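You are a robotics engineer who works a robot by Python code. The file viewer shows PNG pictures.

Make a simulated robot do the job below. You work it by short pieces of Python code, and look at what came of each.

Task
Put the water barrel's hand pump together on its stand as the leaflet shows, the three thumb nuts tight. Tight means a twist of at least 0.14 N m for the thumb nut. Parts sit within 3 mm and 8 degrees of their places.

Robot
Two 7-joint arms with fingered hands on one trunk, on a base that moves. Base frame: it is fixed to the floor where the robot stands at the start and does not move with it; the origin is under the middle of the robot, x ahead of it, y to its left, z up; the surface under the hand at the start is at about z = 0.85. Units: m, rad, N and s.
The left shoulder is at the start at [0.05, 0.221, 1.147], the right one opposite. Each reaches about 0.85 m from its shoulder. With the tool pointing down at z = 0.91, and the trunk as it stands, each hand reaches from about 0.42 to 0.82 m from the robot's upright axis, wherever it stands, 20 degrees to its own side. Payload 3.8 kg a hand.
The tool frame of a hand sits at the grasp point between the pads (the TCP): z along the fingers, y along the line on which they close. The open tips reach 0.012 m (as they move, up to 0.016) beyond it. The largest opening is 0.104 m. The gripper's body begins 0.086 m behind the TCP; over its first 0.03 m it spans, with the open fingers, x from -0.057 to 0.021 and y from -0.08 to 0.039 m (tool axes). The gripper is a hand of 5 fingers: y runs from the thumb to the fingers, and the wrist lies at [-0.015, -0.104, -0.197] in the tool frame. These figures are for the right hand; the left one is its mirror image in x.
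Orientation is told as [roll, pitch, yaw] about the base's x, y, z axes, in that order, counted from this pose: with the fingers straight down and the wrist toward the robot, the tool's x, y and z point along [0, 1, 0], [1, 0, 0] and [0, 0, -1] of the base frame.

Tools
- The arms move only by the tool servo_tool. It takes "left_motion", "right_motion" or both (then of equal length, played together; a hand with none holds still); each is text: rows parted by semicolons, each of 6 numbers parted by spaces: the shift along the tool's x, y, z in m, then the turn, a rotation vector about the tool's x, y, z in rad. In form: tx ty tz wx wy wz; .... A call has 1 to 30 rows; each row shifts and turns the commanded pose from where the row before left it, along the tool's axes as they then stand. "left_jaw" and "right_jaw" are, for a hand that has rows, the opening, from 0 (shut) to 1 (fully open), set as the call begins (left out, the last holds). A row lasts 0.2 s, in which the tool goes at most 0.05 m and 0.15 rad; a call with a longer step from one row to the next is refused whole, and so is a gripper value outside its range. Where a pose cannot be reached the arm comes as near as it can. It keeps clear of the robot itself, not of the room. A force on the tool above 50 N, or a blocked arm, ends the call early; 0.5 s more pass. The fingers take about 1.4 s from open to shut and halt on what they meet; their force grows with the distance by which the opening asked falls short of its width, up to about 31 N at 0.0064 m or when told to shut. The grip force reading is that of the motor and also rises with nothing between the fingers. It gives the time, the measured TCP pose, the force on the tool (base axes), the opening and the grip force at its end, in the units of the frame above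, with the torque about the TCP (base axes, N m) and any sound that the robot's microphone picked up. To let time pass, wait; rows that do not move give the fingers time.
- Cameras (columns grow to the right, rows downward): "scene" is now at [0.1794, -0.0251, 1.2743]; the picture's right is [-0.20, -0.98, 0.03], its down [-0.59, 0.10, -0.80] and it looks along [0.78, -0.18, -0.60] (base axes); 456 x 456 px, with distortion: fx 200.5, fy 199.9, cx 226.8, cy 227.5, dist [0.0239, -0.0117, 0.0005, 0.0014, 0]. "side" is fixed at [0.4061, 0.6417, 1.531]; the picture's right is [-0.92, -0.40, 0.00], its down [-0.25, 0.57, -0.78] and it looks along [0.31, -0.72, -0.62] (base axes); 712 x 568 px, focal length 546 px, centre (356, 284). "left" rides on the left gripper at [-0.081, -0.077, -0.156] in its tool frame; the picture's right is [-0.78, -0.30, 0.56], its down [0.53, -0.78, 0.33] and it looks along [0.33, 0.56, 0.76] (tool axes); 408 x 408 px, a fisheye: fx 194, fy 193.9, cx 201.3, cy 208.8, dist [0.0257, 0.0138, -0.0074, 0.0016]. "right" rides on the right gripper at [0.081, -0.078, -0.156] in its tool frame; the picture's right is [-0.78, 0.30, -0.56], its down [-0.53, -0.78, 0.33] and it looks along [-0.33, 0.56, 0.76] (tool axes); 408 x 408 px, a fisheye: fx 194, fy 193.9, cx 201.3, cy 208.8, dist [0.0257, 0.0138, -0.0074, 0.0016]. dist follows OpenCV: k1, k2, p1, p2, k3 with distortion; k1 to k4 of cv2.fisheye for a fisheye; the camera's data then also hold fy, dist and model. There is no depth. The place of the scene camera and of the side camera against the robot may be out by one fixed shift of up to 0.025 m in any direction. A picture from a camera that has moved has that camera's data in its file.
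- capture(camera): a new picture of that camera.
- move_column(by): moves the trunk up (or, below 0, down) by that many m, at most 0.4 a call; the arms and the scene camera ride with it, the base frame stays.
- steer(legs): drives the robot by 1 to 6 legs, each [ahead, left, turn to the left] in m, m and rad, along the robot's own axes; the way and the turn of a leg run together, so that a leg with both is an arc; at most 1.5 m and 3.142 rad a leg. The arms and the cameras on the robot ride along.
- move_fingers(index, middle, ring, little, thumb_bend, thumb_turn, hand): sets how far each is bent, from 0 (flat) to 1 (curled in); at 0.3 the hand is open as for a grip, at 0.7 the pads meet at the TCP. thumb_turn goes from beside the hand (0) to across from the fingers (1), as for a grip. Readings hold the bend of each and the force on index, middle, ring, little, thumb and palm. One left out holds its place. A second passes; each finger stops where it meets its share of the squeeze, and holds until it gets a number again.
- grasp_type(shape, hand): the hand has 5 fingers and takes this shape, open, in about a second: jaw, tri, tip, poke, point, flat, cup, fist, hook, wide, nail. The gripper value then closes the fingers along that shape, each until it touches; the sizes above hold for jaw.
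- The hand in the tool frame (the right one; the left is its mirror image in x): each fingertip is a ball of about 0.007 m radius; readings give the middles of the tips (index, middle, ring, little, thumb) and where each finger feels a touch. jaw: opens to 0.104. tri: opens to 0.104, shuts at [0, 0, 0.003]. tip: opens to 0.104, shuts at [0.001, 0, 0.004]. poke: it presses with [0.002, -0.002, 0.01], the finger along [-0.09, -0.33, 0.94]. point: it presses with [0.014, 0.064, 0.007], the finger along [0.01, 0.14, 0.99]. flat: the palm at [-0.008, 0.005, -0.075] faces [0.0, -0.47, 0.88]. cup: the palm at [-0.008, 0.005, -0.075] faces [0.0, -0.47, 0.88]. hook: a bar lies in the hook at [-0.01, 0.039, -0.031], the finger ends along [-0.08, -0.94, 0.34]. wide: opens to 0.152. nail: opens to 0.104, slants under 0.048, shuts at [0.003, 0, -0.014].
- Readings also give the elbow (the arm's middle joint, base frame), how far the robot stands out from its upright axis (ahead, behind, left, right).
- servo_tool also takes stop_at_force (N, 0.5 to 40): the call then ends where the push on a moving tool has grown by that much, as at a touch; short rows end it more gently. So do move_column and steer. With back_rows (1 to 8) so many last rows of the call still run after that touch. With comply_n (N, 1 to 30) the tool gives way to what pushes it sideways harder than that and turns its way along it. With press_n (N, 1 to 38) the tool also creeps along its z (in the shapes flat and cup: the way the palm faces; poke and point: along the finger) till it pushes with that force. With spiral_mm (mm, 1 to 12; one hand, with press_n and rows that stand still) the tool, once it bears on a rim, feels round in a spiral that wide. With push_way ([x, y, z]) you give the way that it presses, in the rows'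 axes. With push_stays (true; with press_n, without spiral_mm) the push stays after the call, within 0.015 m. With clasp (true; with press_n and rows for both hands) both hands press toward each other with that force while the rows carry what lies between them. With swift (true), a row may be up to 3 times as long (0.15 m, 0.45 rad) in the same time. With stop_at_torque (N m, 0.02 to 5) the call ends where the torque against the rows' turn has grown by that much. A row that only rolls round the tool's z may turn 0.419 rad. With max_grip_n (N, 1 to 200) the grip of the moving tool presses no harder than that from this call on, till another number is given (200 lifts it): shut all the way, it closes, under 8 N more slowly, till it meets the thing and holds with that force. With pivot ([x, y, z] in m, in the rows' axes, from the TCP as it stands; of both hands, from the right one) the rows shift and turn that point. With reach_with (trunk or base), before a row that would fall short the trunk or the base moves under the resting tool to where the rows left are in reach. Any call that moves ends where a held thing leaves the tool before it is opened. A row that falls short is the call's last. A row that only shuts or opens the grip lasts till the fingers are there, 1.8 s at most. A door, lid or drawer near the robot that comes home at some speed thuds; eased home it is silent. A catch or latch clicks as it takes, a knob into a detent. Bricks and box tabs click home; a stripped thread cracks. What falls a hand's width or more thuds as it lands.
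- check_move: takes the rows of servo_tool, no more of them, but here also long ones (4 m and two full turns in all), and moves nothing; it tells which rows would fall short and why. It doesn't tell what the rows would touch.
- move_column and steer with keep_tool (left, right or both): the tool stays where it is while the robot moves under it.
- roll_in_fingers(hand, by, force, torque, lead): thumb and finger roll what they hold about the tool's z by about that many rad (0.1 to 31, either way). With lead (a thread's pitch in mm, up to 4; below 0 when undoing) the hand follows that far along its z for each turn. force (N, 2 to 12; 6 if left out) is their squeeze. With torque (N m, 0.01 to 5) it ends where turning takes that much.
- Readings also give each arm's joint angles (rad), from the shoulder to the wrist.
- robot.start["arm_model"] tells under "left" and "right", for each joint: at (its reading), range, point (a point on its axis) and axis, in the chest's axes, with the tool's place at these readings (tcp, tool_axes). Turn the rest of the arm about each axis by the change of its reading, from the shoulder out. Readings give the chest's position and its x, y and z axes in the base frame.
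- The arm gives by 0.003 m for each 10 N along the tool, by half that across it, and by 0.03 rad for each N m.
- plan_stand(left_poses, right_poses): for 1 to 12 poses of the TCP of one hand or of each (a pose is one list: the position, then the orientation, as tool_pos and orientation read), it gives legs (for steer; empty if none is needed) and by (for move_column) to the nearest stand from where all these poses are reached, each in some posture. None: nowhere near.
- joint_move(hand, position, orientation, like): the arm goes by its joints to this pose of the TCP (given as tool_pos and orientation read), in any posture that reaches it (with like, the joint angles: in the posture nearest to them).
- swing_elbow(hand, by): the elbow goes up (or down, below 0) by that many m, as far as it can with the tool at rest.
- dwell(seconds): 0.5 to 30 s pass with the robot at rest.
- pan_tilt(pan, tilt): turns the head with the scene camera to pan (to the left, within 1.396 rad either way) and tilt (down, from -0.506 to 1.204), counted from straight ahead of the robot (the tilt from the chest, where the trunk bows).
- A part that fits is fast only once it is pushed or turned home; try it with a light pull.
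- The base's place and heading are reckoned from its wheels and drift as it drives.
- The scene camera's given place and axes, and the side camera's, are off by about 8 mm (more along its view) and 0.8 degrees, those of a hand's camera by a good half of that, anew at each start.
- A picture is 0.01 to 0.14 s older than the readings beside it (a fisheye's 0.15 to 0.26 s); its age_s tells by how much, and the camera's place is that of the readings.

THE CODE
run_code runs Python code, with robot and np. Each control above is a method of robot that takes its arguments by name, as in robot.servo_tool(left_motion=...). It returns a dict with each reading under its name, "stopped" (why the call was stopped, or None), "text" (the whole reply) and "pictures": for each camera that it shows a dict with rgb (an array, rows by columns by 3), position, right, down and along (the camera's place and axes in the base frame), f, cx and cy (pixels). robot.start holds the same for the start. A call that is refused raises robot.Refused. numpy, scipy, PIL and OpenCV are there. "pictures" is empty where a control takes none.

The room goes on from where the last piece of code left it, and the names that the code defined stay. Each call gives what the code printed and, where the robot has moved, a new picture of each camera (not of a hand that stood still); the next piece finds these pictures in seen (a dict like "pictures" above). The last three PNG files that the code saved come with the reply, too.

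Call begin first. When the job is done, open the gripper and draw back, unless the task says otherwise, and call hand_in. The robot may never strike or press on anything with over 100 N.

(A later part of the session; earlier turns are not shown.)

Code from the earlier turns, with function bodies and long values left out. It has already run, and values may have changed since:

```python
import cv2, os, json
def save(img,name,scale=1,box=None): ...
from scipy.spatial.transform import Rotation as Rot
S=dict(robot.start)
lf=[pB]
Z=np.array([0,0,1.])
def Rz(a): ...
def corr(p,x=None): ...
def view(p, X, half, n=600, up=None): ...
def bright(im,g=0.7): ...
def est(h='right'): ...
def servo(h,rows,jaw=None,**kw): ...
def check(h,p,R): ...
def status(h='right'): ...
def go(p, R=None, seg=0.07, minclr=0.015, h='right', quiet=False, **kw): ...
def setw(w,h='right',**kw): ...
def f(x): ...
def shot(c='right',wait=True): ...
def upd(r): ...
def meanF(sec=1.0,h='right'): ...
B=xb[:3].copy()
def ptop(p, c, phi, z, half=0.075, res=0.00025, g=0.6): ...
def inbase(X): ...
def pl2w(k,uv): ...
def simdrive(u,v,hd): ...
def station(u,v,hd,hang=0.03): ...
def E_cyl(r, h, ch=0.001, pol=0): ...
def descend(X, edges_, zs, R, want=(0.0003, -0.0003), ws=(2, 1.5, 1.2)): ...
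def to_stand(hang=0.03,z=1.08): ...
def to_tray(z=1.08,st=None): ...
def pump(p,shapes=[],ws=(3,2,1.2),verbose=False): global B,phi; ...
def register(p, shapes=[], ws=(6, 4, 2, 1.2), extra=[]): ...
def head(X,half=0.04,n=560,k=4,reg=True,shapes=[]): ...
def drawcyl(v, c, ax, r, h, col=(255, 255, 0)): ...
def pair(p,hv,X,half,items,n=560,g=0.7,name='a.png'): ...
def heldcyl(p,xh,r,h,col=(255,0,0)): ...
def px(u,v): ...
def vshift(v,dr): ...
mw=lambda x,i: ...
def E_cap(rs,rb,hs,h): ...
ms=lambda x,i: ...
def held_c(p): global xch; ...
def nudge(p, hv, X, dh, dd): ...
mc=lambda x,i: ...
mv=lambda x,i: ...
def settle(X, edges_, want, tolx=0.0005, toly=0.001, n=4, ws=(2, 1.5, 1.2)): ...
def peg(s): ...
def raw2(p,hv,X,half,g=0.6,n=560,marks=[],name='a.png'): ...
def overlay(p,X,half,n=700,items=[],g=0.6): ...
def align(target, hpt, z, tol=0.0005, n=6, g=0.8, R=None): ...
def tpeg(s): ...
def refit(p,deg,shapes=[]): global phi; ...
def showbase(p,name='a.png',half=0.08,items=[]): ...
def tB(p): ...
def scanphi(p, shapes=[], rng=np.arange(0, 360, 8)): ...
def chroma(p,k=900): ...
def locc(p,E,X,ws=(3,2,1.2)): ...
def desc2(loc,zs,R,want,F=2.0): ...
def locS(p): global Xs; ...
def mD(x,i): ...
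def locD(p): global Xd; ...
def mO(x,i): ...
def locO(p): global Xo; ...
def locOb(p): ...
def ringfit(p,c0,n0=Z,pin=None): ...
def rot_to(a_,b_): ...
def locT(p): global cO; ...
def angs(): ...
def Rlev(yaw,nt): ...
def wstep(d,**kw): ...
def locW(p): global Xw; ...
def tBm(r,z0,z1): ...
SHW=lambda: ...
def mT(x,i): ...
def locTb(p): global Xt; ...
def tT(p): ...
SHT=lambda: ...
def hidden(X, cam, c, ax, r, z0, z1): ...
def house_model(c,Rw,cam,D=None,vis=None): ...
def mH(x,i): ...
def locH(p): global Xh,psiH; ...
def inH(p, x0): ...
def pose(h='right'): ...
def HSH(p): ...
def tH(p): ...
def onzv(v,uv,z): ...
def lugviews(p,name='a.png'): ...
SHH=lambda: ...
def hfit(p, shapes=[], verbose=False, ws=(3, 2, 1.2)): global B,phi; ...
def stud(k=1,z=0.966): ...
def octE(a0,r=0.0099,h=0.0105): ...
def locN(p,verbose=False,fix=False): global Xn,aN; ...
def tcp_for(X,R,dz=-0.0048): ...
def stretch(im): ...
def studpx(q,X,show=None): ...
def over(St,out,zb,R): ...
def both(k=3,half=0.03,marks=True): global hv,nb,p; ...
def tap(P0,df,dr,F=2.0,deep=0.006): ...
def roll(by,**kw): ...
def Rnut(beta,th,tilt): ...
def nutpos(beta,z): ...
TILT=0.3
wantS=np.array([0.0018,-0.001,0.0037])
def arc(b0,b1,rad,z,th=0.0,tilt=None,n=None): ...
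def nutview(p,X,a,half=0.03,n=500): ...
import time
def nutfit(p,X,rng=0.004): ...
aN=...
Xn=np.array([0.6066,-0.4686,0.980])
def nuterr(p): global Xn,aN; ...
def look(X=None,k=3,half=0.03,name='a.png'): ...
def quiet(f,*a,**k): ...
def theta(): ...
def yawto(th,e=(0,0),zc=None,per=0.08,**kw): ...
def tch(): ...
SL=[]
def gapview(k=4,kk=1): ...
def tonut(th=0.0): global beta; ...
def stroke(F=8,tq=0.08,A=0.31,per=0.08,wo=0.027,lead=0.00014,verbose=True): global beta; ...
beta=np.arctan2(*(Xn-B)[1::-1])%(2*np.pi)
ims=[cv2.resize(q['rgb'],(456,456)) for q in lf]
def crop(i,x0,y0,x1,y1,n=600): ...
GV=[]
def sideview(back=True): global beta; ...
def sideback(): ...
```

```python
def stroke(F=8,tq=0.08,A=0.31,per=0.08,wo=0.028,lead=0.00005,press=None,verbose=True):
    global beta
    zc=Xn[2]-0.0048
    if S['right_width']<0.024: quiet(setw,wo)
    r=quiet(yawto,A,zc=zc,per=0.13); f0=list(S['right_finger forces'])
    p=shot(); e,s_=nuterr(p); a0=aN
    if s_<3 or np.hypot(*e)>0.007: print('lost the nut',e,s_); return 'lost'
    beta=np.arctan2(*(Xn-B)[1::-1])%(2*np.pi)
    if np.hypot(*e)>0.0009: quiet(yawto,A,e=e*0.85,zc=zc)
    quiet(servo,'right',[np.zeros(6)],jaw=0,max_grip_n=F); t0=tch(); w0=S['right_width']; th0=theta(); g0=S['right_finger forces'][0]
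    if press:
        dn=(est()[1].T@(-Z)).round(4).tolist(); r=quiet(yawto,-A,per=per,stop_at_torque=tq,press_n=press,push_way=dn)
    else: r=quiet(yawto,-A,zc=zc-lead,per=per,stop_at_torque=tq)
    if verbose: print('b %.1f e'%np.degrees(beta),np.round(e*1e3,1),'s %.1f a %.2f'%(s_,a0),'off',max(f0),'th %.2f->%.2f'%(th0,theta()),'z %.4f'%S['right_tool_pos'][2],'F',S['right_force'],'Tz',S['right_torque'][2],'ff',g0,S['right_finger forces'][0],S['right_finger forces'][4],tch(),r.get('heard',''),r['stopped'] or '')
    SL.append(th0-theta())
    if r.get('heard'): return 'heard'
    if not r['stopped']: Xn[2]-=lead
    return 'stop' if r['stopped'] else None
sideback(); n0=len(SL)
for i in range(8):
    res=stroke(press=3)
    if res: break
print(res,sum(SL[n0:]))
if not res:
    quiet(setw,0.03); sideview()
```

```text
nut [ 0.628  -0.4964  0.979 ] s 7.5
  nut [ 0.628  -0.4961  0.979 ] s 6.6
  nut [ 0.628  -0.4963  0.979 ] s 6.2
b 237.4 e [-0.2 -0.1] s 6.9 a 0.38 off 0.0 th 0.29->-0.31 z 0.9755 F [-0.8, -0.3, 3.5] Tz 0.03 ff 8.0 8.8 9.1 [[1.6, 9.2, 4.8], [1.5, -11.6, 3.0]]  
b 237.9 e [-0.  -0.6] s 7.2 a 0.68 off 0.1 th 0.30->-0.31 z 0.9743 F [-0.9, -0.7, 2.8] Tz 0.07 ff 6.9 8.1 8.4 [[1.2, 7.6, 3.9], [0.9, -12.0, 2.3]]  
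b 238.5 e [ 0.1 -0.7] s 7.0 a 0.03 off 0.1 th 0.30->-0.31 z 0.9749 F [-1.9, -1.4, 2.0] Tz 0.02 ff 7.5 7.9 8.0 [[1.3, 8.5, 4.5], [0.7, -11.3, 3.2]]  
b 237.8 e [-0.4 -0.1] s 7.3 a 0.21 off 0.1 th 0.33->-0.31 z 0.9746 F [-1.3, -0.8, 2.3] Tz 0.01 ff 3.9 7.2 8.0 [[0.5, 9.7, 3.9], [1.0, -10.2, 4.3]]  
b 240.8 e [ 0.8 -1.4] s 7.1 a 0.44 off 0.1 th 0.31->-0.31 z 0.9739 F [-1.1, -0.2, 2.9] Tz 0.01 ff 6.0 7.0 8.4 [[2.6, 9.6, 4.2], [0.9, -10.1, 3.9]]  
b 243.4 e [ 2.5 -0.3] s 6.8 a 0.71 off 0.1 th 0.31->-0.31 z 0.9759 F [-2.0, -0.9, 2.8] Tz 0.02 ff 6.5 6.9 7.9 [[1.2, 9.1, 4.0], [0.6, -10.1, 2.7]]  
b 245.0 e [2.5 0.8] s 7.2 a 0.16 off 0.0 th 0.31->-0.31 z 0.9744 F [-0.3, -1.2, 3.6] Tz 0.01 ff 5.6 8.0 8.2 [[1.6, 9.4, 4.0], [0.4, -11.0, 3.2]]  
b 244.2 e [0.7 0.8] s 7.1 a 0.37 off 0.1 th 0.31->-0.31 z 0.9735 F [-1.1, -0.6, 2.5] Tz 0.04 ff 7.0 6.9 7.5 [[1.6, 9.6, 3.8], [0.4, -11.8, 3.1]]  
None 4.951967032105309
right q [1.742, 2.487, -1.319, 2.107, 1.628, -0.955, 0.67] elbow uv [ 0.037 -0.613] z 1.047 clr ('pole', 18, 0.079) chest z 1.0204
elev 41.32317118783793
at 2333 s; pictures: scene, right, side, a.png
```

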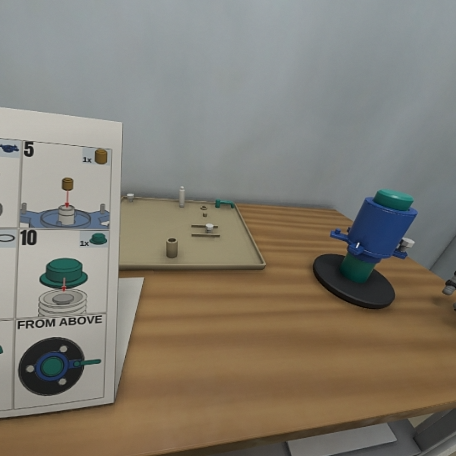

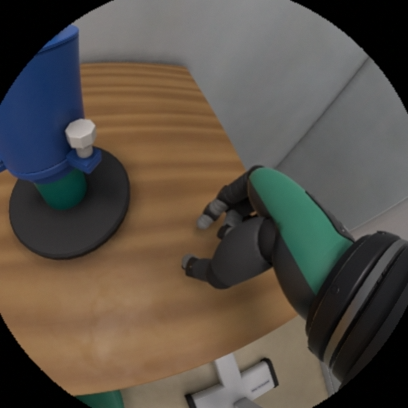

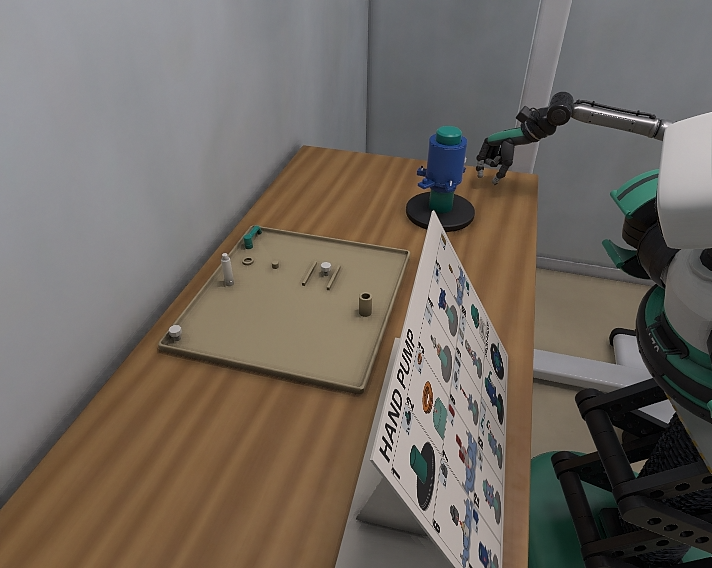

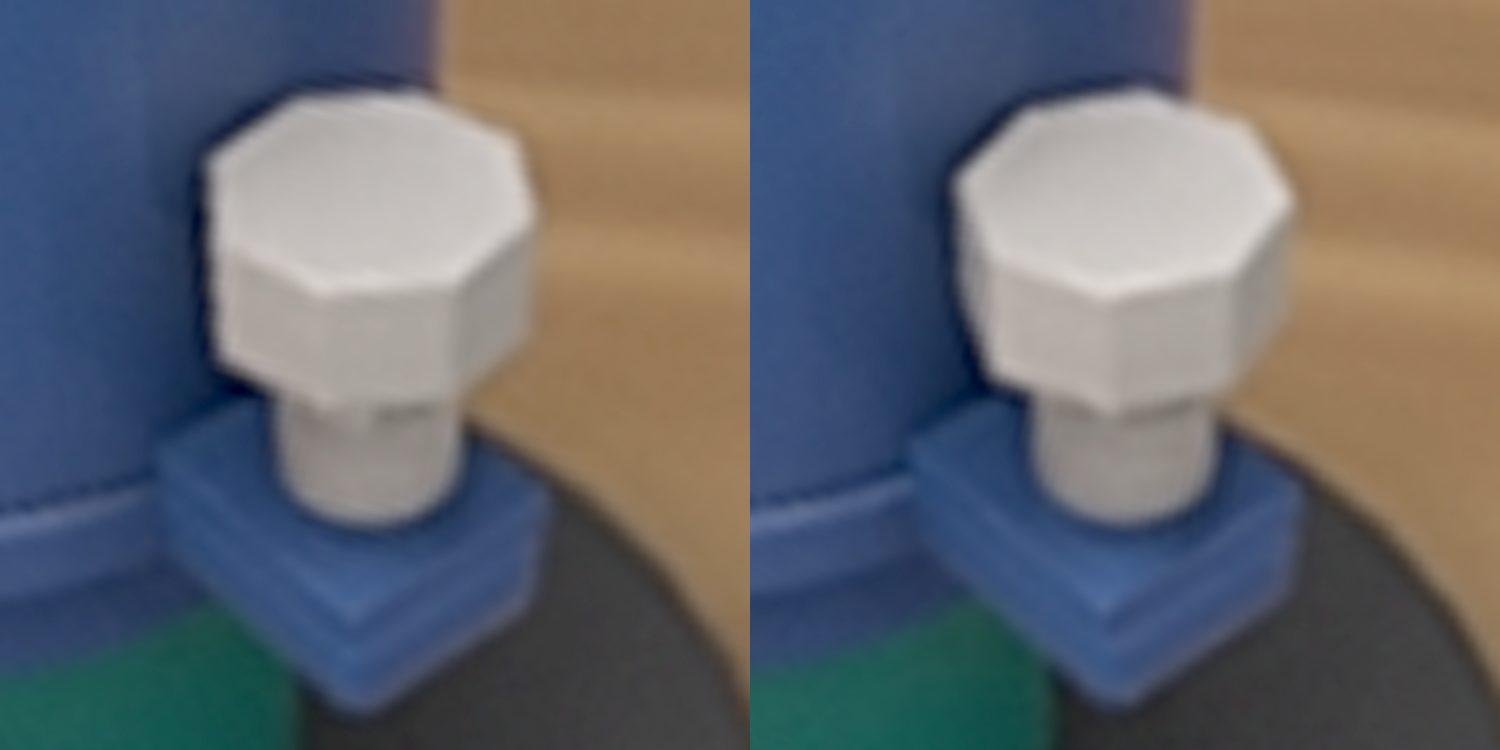

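```python
def yawrows(th,e=(0,0),zc=None,per=0.08):
    p0,Ra=est(); c0=p0+Ra@wantS; th0=theta(); c1=np.r_[c0[:2]+np.asarray(e),c0[2] if zc is None else zc]
    n=min(26,max(2,int(np.ceil(abs(th-th0)/per)))); Rb=Rnut(beta,th,TILT); rv=Rot.from_matrix(Rb@Ra.T).as_rotvec(); rows=[]; pp,RR=p0,Ra
    for j in range(1,n+1):
        Rn=Rot.from_rotvec(rv*j/n).as_matrix()@Ra; pj=c0+(c1-c0)*j/n-Rn@wantS
        rows.append(np.r_[RR.T@(pj-pp),Rot.from_matrix(RR.T@Rn).as_rotvec()]); pp,RR=pj,Rn
    return rows
CEN=dict(c=None)
def fast(F=8,tq=0.08,A=0.37,A2=-0.33,per=0.1,wo=0.028,lead=0.00008,press=2):
    global beta
    t0=time.time(); zc=Xn[2]-0.0048; p0,Ra=est(); c0=p0+Ra@wantS
    if CEN['c'] is None: CEN['c']=Xn[:2].copy()
    r=quiet(servo,'right',[np.zeros(6)]*2+yawrows(A,e=CEN['c']-c0[:2],zc=zc,per=0.14),jaw=wo/0.104); f0=max(S['right_finger forces']); t1=time.time()
    p=shot(); e,s_=nuterr(p); a0=aN; o=Rz(beta)@[1.,0,0]; er=e@o[:2]; et=e@np.cross(Z,o)[:2]; t2=time.time()
    if s_<3 or np.hypot(*e)>0.007: print('lost the nut',e,s_); return 'lost'
    p0,Ra=est(); cn=(p0+Ra@wantS)[:2]+e
    if abs(er)>0.0015 or abs(et)>0.003:
        CEN['c']=cn-0.3*et*np.cross(Z,o)[:2]; beta=np.arctan2(*(CEN['c']-B[:2])[::-1])%(2*np.pi); quiet(yawto,A,e=CEN['c']-(p0+Ra@wantS)[:2],zc=zc)
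    else: CEN['c']=CEN['c']+0.4*((cn-CEN['c'])@o[:2])*o[:2]
    th0=theta(); dn=(est()[1].T@(-Z)).round(4).tolist()
    r=quiet(servo,'right',[np.zeros(6)]*3+yawrows(A2,per=per),jaw=0,max_grip_n=F,stop_at_torque=tq,**(dict(press_n=press,push_way=dn) if press else {}))
    print('b %.0f er %.1f et %.1f s %.1f a %.2f off %.1f th %.2f>%.2f z %.4f'%(np.degrees(beta),er*1e3,et*1e3,s_,a0,f0,th0,theta(),S['right_tool_pos'][2]),'F',S['right_force'],'Tz',S['right_torque'][2],'ff',S['right_finger forces'][0],S['right_finger forces'][4],'t %.0f %.0f %.0f'%(t1-t0,t2-t1,time.time()-t2),r.get('heard',''),r['stopped'] or '')
    SL.append(th0-theta())
    if r.get('heard'): return 'heard'
    if not r['stopped']: Xn[2]-=lead
    return 'stop' if r['stopped'] else None
Xn[2]=0.9783
sideback(); n0=len(SL); CEN['c']=None
for i in range(6):
    res=fast()
    if res: break
print(res,sum(SL[n0:]),S['time_s'])
```

```text
  nut [ 0.6337 -0.4996  0.9783] s 7.3
  nut [ 0.6329 -0.5005  0.9783] s 6.5
  nut [ 0.634  -0.4994  0.9783] s 6.9
b 244 er -0.3 et -0.2 s 7.1 a 0.68 off 0.1 th 0.37>-0.33 z 0.9758 F [-0.4, -1.0, 3.0] Tz 0.02 ff 7.8 7.6 t 2 2 19  
b 244 er -0.4 et -1.0 s 7.2 a 0.75 off 0.1 th 0.37>-0.34 z 0.9741 F [-1.9, -2.7, 2.5] Tz 0.05 ff 7.4 7.9 t 6 2 22  
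b 244 er 1.5 et 1.2 s 6.6 a 0.06 off 0.1 th 0.38>-0.34 z 0.9766 F [-0.7, -0.4, 3.0] Tz 0.0 ff 7.3 8.1 t 16 5 43  
b 244 er 1.0 et -0.7 s 7.1 a 0.14 off 0.0 th 0.38>-0.34 z 0.9739 F [-0.1, -1.4, 2.3] Tz 0.0 ff 8.3 8.7 t 13 3 35  
b 244 er 0.8 et 0.7 s 7.2 a 0.27 off 0.1 th 0.37>-0.33 z 0.9757 F [-0.1, 0.1, 0.2] Tz 0.04 ff 7.2 7.8 t 11 3 35  
b 244 er -0.3 et 1.1 s 6.9 a 0.58 off 0.1 th 0.37>-0.33 z 0.9750 F [-1.2, 0.5, 1.5] Tz 0.02 ff 7.9 8.6 t 12 2 25  
None 4.239613748855177 2383.0
at 2383 s; pictures: scene, right, side
```

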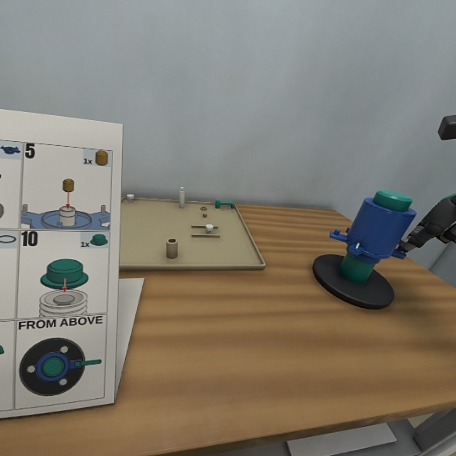

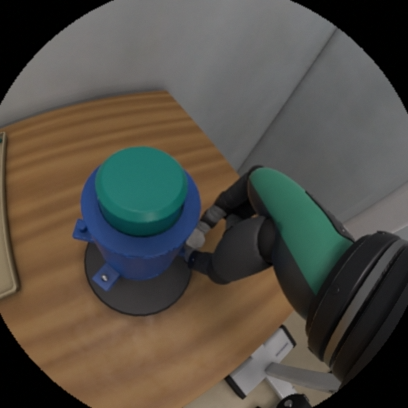

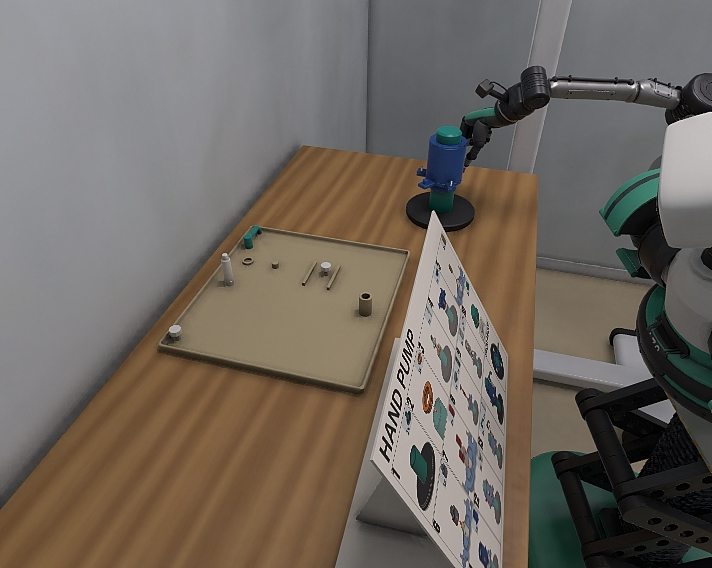

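```python
def run(n,**k):
    t0=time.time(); res=None
    for i in range(n):
        res=fast(**k)
        if res or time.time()-t0>560: break
    print(res,'turned %.1f'%sum(SL[n0:]),'Xn',Xn,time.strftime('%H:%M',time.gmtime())); return res
run(14)
```

```text
b 244 er 2.1 et 1.7 s 6.8 a 0.63 off 0.1 th 0.37>-0.33 z 0.9750 F [-1.3, -1.0, 1.3] Tz 0.04 ff 6.0 7.0 t 8 2 24  
b 244 er 0.8 et 0.3 s 7.1 a 0.05 off 0.1 th 0.37>-0.33 z 0.9739 F [-0.5, 0.0, 3.0] Tz 0.04 ff 7.1 8.3 t 6 2 14  
b 244 er 1.3 et 0.5 s 7.0 a 0.25 off 0.1 th 0.37>-0.33 z 0.9750 F [-1.8, -0.7, 1.2] Tz 0.04 ff 6.8 8.3 t 6 2 18  
b 244 er 0.6 et -1.0 s 7.5 a 0.54 off 0.1 th 0.37>-0.31 z 0.9731 F [-3.7, -2.4, 2.2] Tz 0.08 ff 6.1 9.3 t 7 2 20  stopped in row 10 (right hand): the torque grew by the amount asked; the commanded pose is now the measured one
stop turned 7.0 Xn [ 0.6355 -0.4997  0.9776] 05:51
at 2412 s; pictures: scene, right, side
```

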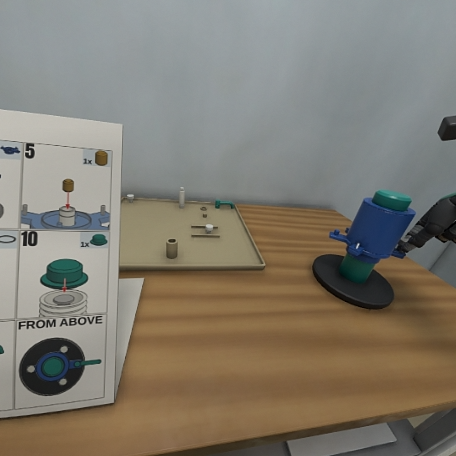

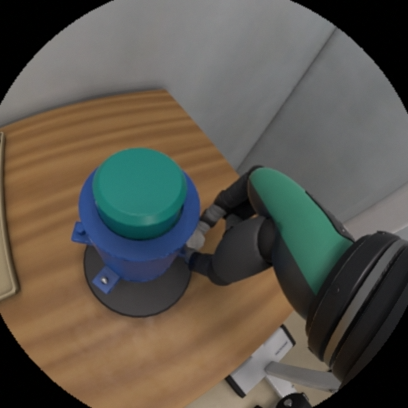

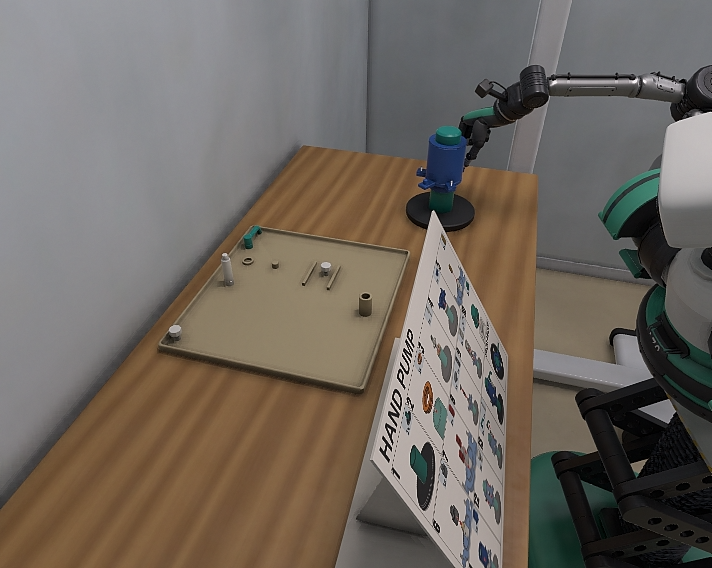

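```python
def run(n,**k):
    t0=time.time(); res=None; k.setdefault('A2',-0.29); k.setdefault('A',0.39); k.setdefault('tq',0.09)
    for i in range(n):
        res=fast(**k)
        if res=='stop' and theta()<-0.2: res=None
        if res or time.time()-t0>560: break
    print(res,'turned %.1f'%sum(SL[n0:]),'Xn',Xn,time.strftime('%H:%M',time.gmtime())); return res
run(16)
```

```text
b 244 er 0.8 et 0.4 s 7.1 a 0.09 off 0.1 th 0.39>-0.15 z 0.9757 F [-3.7, -3.4, 2.0] Tz 0.05 ff 5.2 8.7 t 8 2 21  stopped in row 9 (right hand): the torque grew by the amount asked; the commanded pose is now the measured one
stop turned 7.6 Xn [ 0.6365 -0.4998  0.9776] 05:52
at 2420 s; pictures: scene, right, side
```

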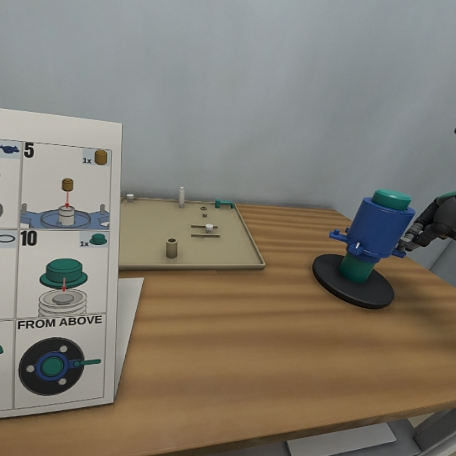

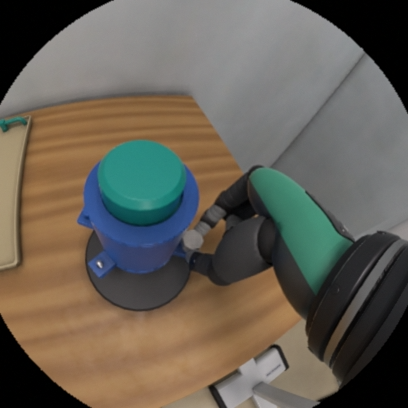

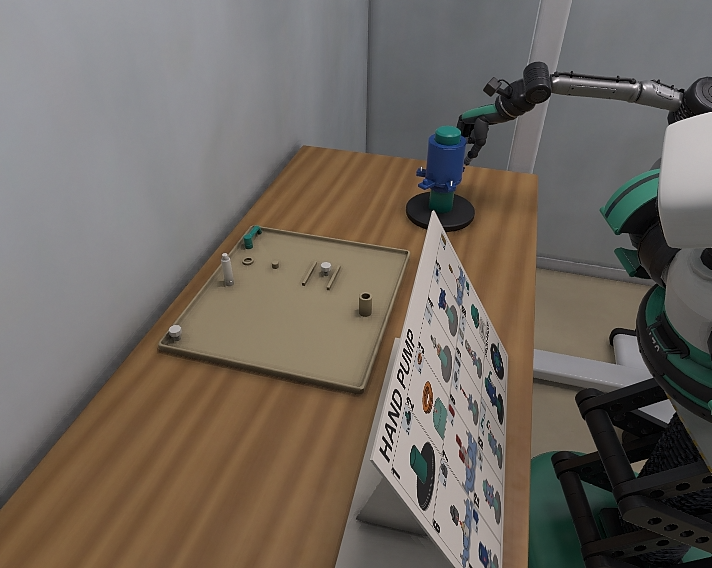

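```python
meanF(1.5); quiet(setw,0.03); sideview()
```

```text
meanF [-2.87, -3.12, 1.2] T [0.01, -0.02, 0.05] pos [0.634, -0.5055, 0.9758]
right q [1.679, 2.452, -1.316, 2.035, 1.728, -0.901, 0.545] elbow uv [ 0.049 -0.618] z 1.061 clr ('pole', 15, 0.073) chest z 1.0226
elev 41.510852212274585
at 2432 s; pictures: scene, right, side
```

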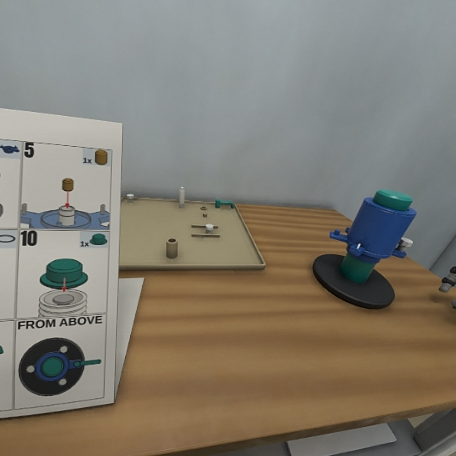

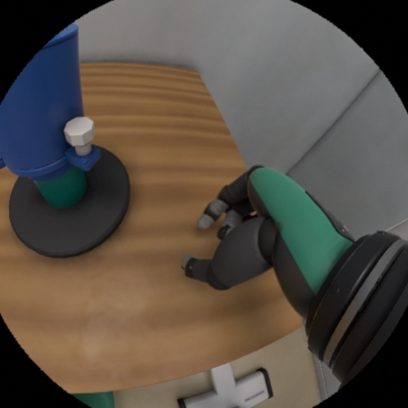

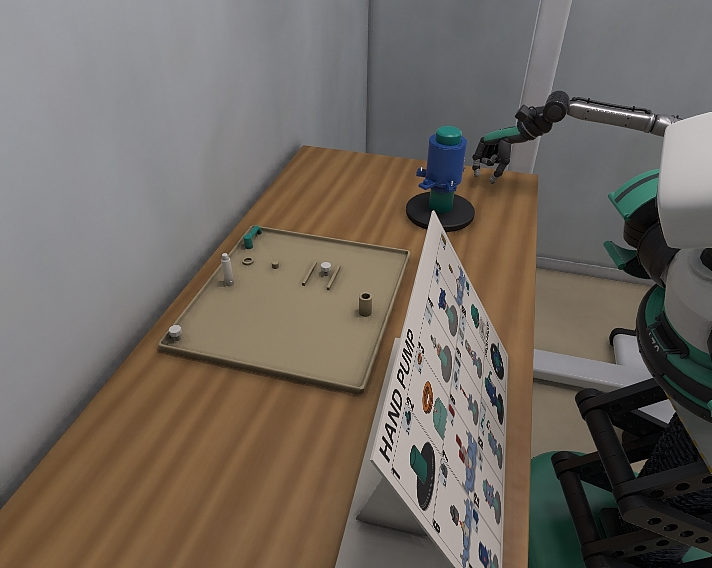

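View /workdir/runs/start0/a.png

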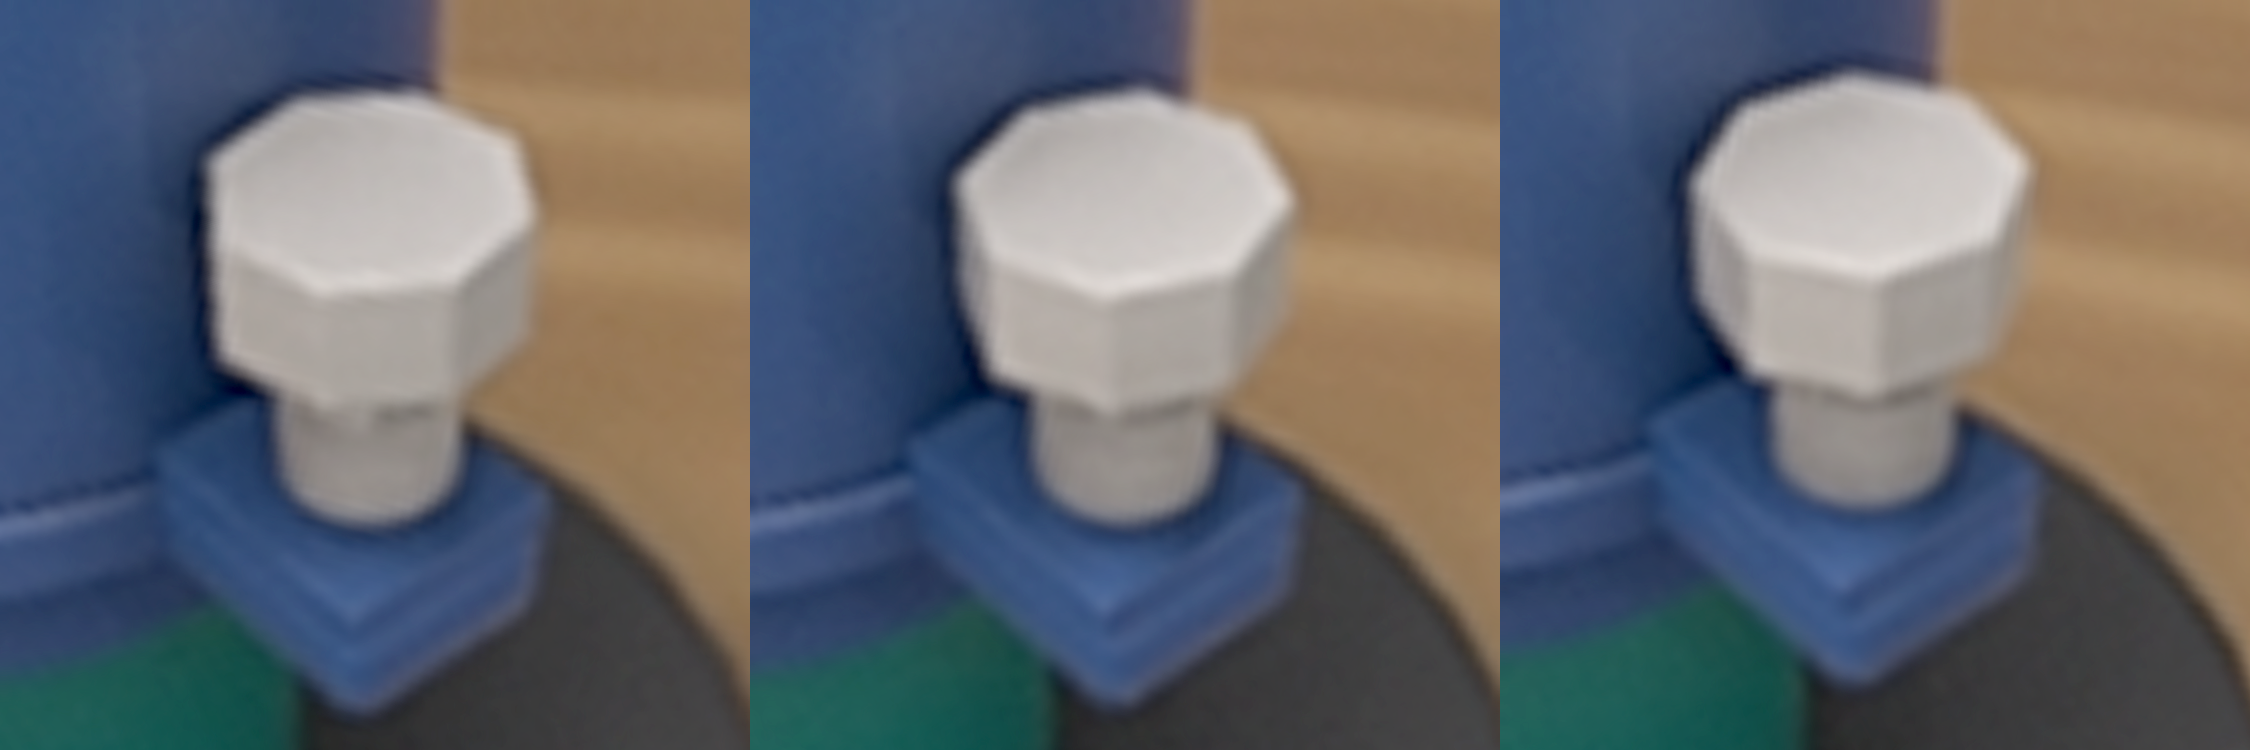

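```python
hv=head(Xn-[0,0,0.012],0.03,700,k=6,reg=False); 
# a second, lower hand view: tilt the hand so that its camera comes down
print(est()[0], corr(shot())['position'])
save(bright(hv['rgb']),'a.png')
```

```text
[ 0.5926 -0.602   0.8936] [ 0.5316 -0.5479  1.0631]
at 2442 s; pictures: scene, side, a.png
```

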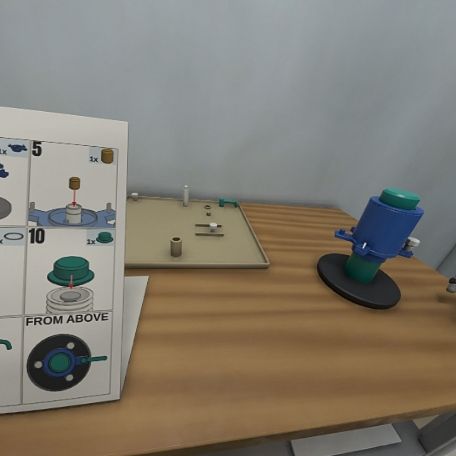

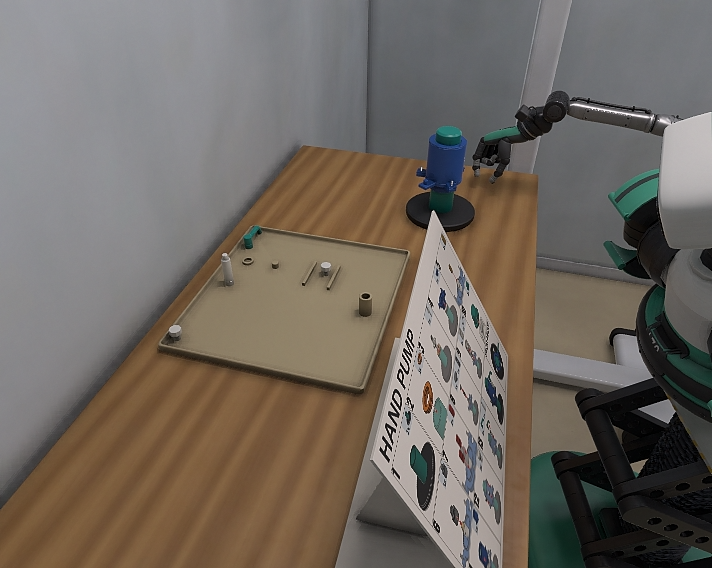

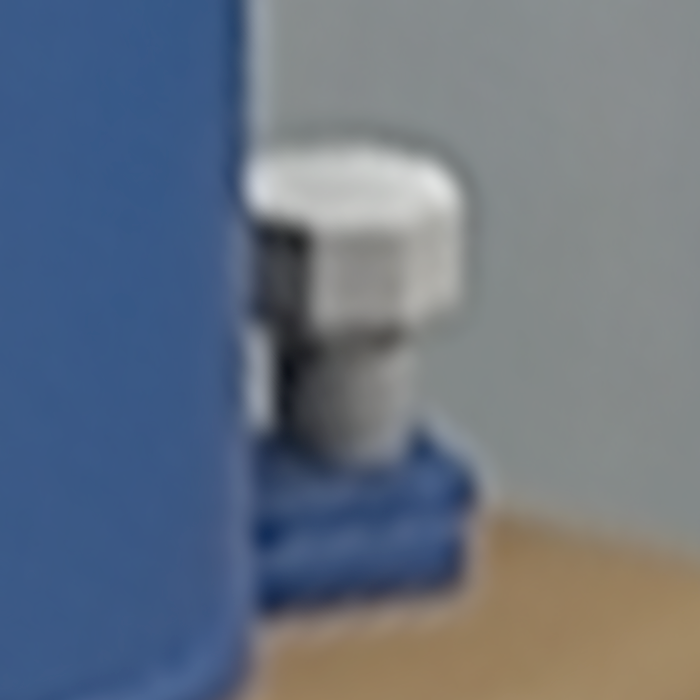

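```python
def stackview(X,half,n=750,k=3):
    ims=[]
    for j in range(k):
        if j: quiet(servo,'right',[[0,0,0,0.004*(-1)**j,0.003,0.003*j]])
        q=shot(); v=view(q,X,half,n)
        if j==0: g0=cv2.cvtColor(v['rgb'],cv2.COLOR_RGB2GRAY).astype(np.float32); ims.append(v['rgb'].astype(np.float32)); v0=v; continue
        Wm=np.eye(2,3,dtype=np.float32); cc,Wm=cv2.findTransformECC(g0,cv2.cvtColor(v['rgb'],cv2.COLOR_RGB2GRAY).astype(np.float32),Wm,cv2.MOTION_TRANSLATION,(3,50,1e-5),None,15)
        ims.append(cv2.warpAffine(v['rgb'].astype(np.float32),Wm,(n,n),flags=cv2.INTER_CUBIC+cv2.WARP_INVERSE_MAP,borderMode=cv2.BORDER_REPLICATE))
    o_=np.mean(ims,0); o_=o_+0.8*(o_-cv2.GaussianBlur(o_,(0,0),0.0007*n/(2*half))); v0['rgb']=bright(np.clip(o_,0,255).astype(np.uint8)); print('elev',np.degrees(np.arcsin(-v0['along'][2]))); return v0
def Rlow(beta,pitch=0.95):
    R0=Rnut(beta,0.0,0.0); return R0@Rot.from_rotvec([-pitch,0,0]).as_matrix()
RL=Rlow(beta); print(RL[:,2]); o=Rz(beta)@[1.,0,0]; tg=np.cross(Z,o)
TL=Xn+o*0.115+tg*0.055+[0,0,-0.025]; print(TL,TL+RL@[0.081,-0.078,-0.156],TL+RL@[-0.015,-0.104,-0.197],check('right',TL,RL))
```

```text
[ 0.7476 -0.3205 -0.5817]
[ 0.6415 -0.6282  0.9526] [ 0.515  -0.4859  0.9799] [ 0.4327 -0.555   0.9826] right hand would fall short: row 6, 7, 8 (row 6: joint 2 at its end (1 is at the shoulder); short by 0.008 m and 0.105 rad; another posture of the arm reaches the last pose; with reach_with the robot looks for a place from which the rows are in reach)
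at 2442 s; pictures: scene, side
```

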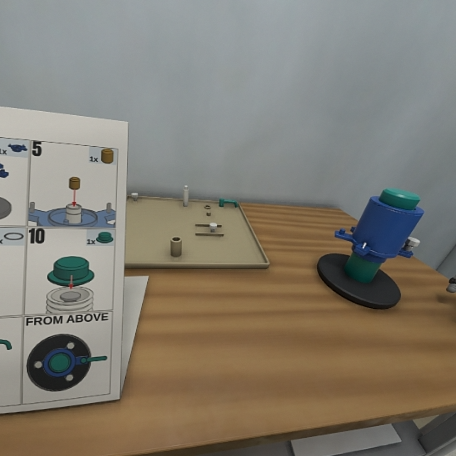

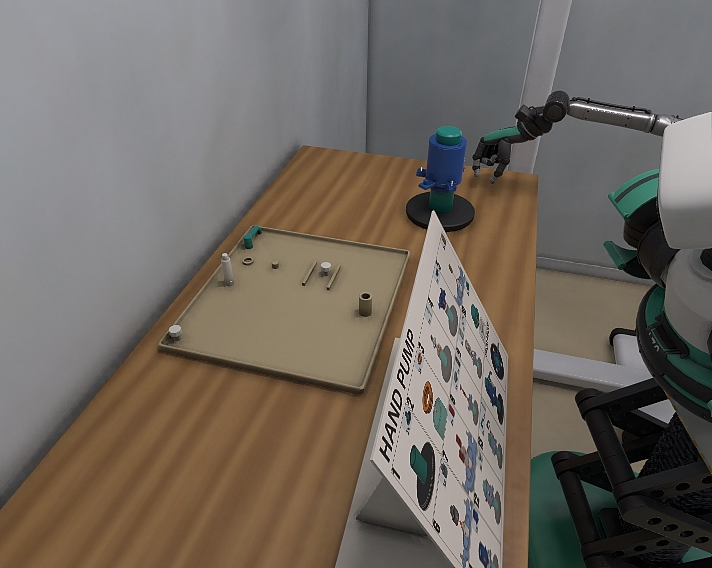

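```python
found=None
for pitch,fw,dz in [(0.75,0.075,-0.045),(0.7,0.075,-0.055),(0.65,0.075,-0.065),(0.6,0.06,-0.07),(0.5,0.06,-0.08)]:
    RL=Rlow(beta,pitch); TL=Xn+o*0.125+tg*fw+[0,0,dz]; s_=check('right',TL,RL); print(pitch,TL,TL+RL@[0.081,-0.078,-0.156],s_[:60])
    if 'every row' in s_ and found is None: found=(TL,RL)
if found:
    go(*found); status(); v=stackview(Xn-[0,0,0.016],0.025); save(v,'a.png')
```

```text
0.75 [ 0.6559 -0.6453  0.9326] [ 0.5376 -0.5065  0.9936] every row is in reach
0.7 [ 0.6559 -0.6453  0.9226] [ 0.5406 -0.5077  0.9916] every row is in reach
0.65 [ 0.6559 -0.6453  0.9126] [ 0.544  -0.5092  0.9896] every row is in reach
0.6 [ 0.6421 -0.6394  0.9076] [ 0.5339 -0.5049  0.9923] every row is in reach
0.5 [ 0.6421 -0.6394  0.8976] [ 0.5424 -0.5085  0.9971] every row is in reach
at [ 0.6567 -0.6467  0.9335] [-0.005 -0.751 -0.406] clr ('pump', 17, 0.048) q [2.019, 2.482, -1.621, 2.241, 0.365, -0.632, 1.168]
right q [2.019, 2.482, -1.621, 2.241, 0.365, -0.632, 1.168] elbow uv [ 0.038 -0.616] z 0.98 clr ('pump', 17, 0.048) chest z 1.0214
elev 17.33761480706027
at 2447 s; pictures: scene, right, side, a.png
```

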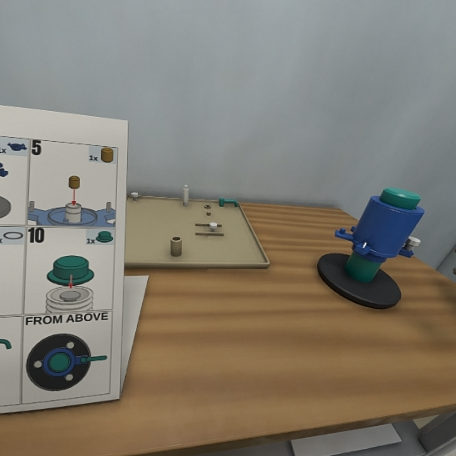

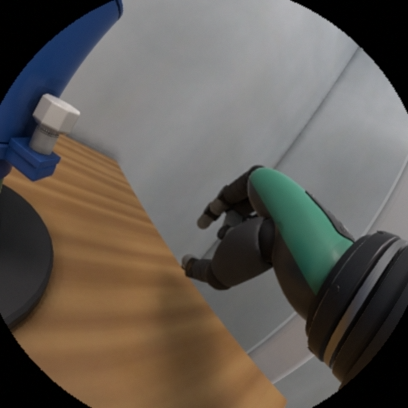

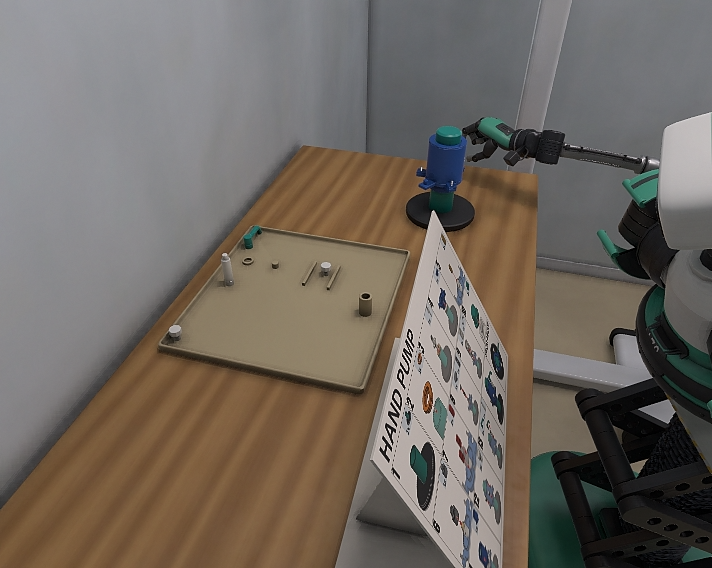

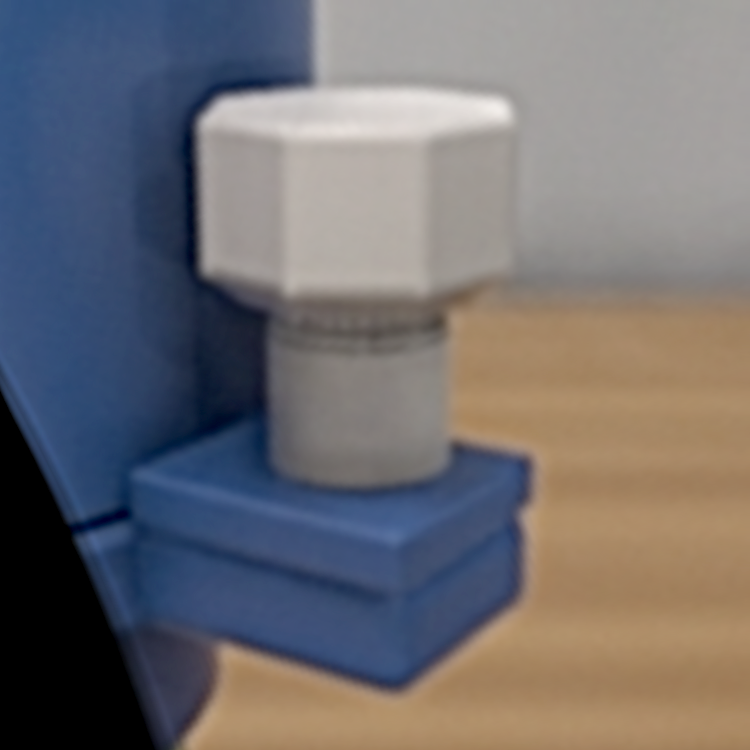

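```python
TL2=found[0]+[0,0,-0.036]-tg*0.005-o*0.005; print(check('right',TL2,found[1]))
go(TL2,found[1]); status(); v=stackview(Xn-[0,0,0.018],0.025); save(v,'a.png')
```

```text
every row is in reach
at [ 0.6535 -0.6388  0.8956] [ 0.004 -0.747 -0.409] clr ('pump', 17, 0.043) q [2.108, 2.506, -1.775, 2.258, 0.206, -0.623, 1.225]
right q [2.108, 2.506, -1.775, 2.258, 0.206, -0.623, 1.225] elbow uv [ 0.036 -0.611] z 0.956 clr ('pump', 17, 0.043) chest z 1.0214
elev -2.355684826866856
at 2450 s; pictures: scene, right, side, a.png
```

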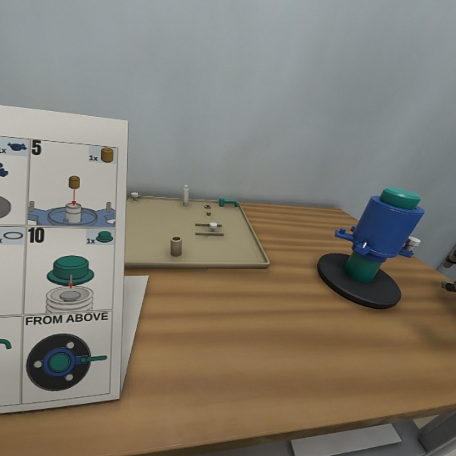

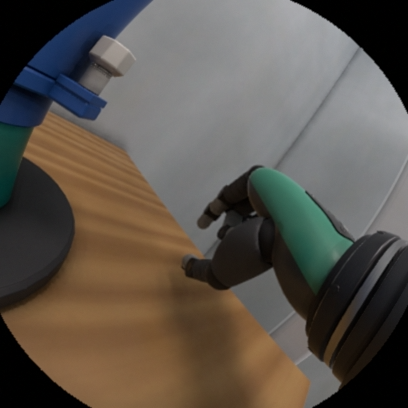

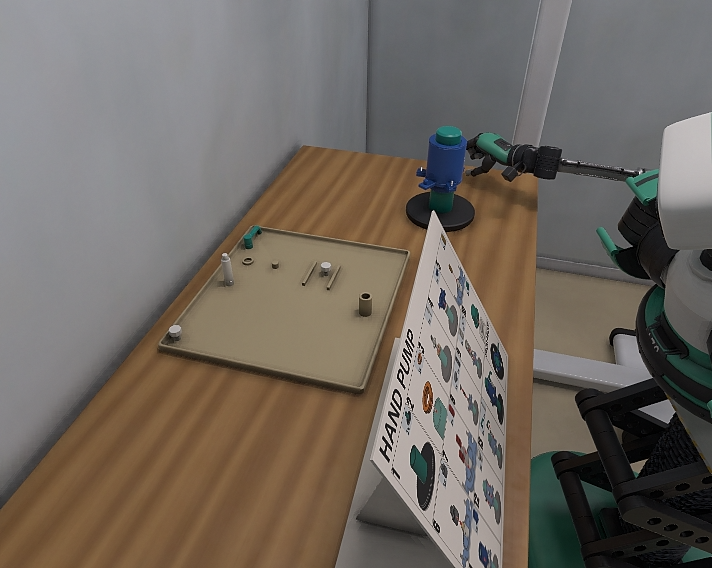

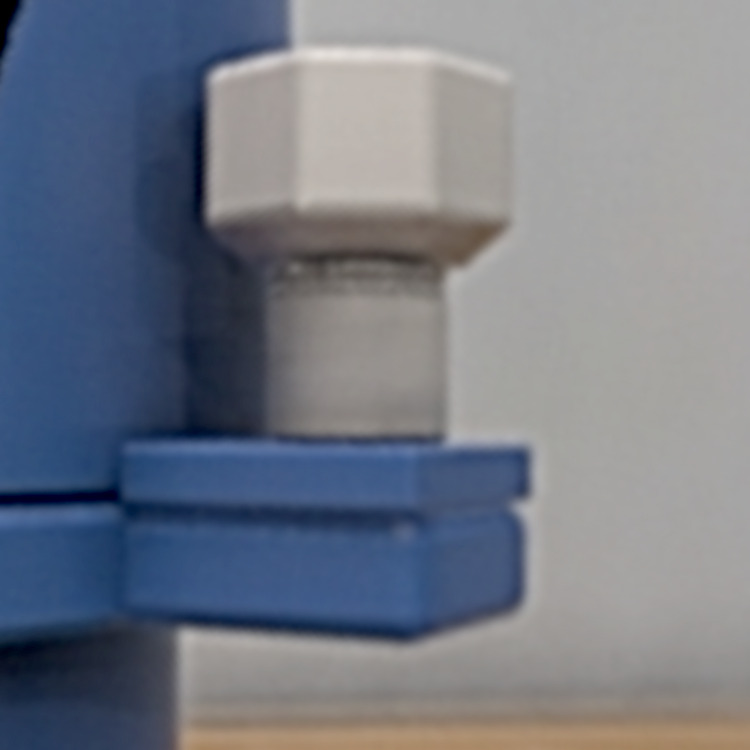

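```python
Xn[2]=0.9792
go(Xn+o*0.11+tg*0.02+[0,0,-0.02],Rnut(beta,0.0,TILT)); sideback(); 
def FT(n=4):
    Fs=[];Ts=[]
    for i in range(n):
        upd(robot.dwell(seconds=0.5)); Fs.append(S['right_mean force']); Ts.append(S['right_torque'])
    return np.mean(Fs,0),np.mean(Ts,0)
quiet(setw,0.028); quiet(yawto,0.3,zc=Xn[2]-0.0048); p=shot(); e,s_=nuterr(p); print(e,s_,aN,'flat offset',(aN-(beta-1.5*np.pi+theta())+np.pi/8)%(np.pi/4)-np.pi/8)
quiet(yawto,0.3,e=e*0.9,zc=Xn[2]-0.0048)
F0,T0=FT(8); print(F0,T0); status()
```

```text
at [ 0.6122 -0.6091  0.9604] [ 0.294  0.    -0.406] clr ('pole', 15, 0.06) q [1.571, 2.377, -1.086, 1.89, 1.84, -1.04, 0.515]
  nut [ 0.6364 -0.5002  0.9792] s 7.3
  nut [ 0.6348 -0.4995  0.9792] s 6.7
  nut [ 0.6354 -0.5003  0.9792] s 6.6
[0.0004 0.0003] 7.378996721850605 0.16373874797581053 flat offset 0.29097933730744385
[0.0525 0.1325 0.0187] [ 0.     -0.0125  0.0013]
right q [1.545, 2.222, -0.944, 1.972, 1.888, -1.094, 0.496] elbow uv [ 0.115 -0.642] z 1.079 clr ('core', 16, 0.067) chest z 1.0215
at 2468 s; pictures: scene, right, side
```

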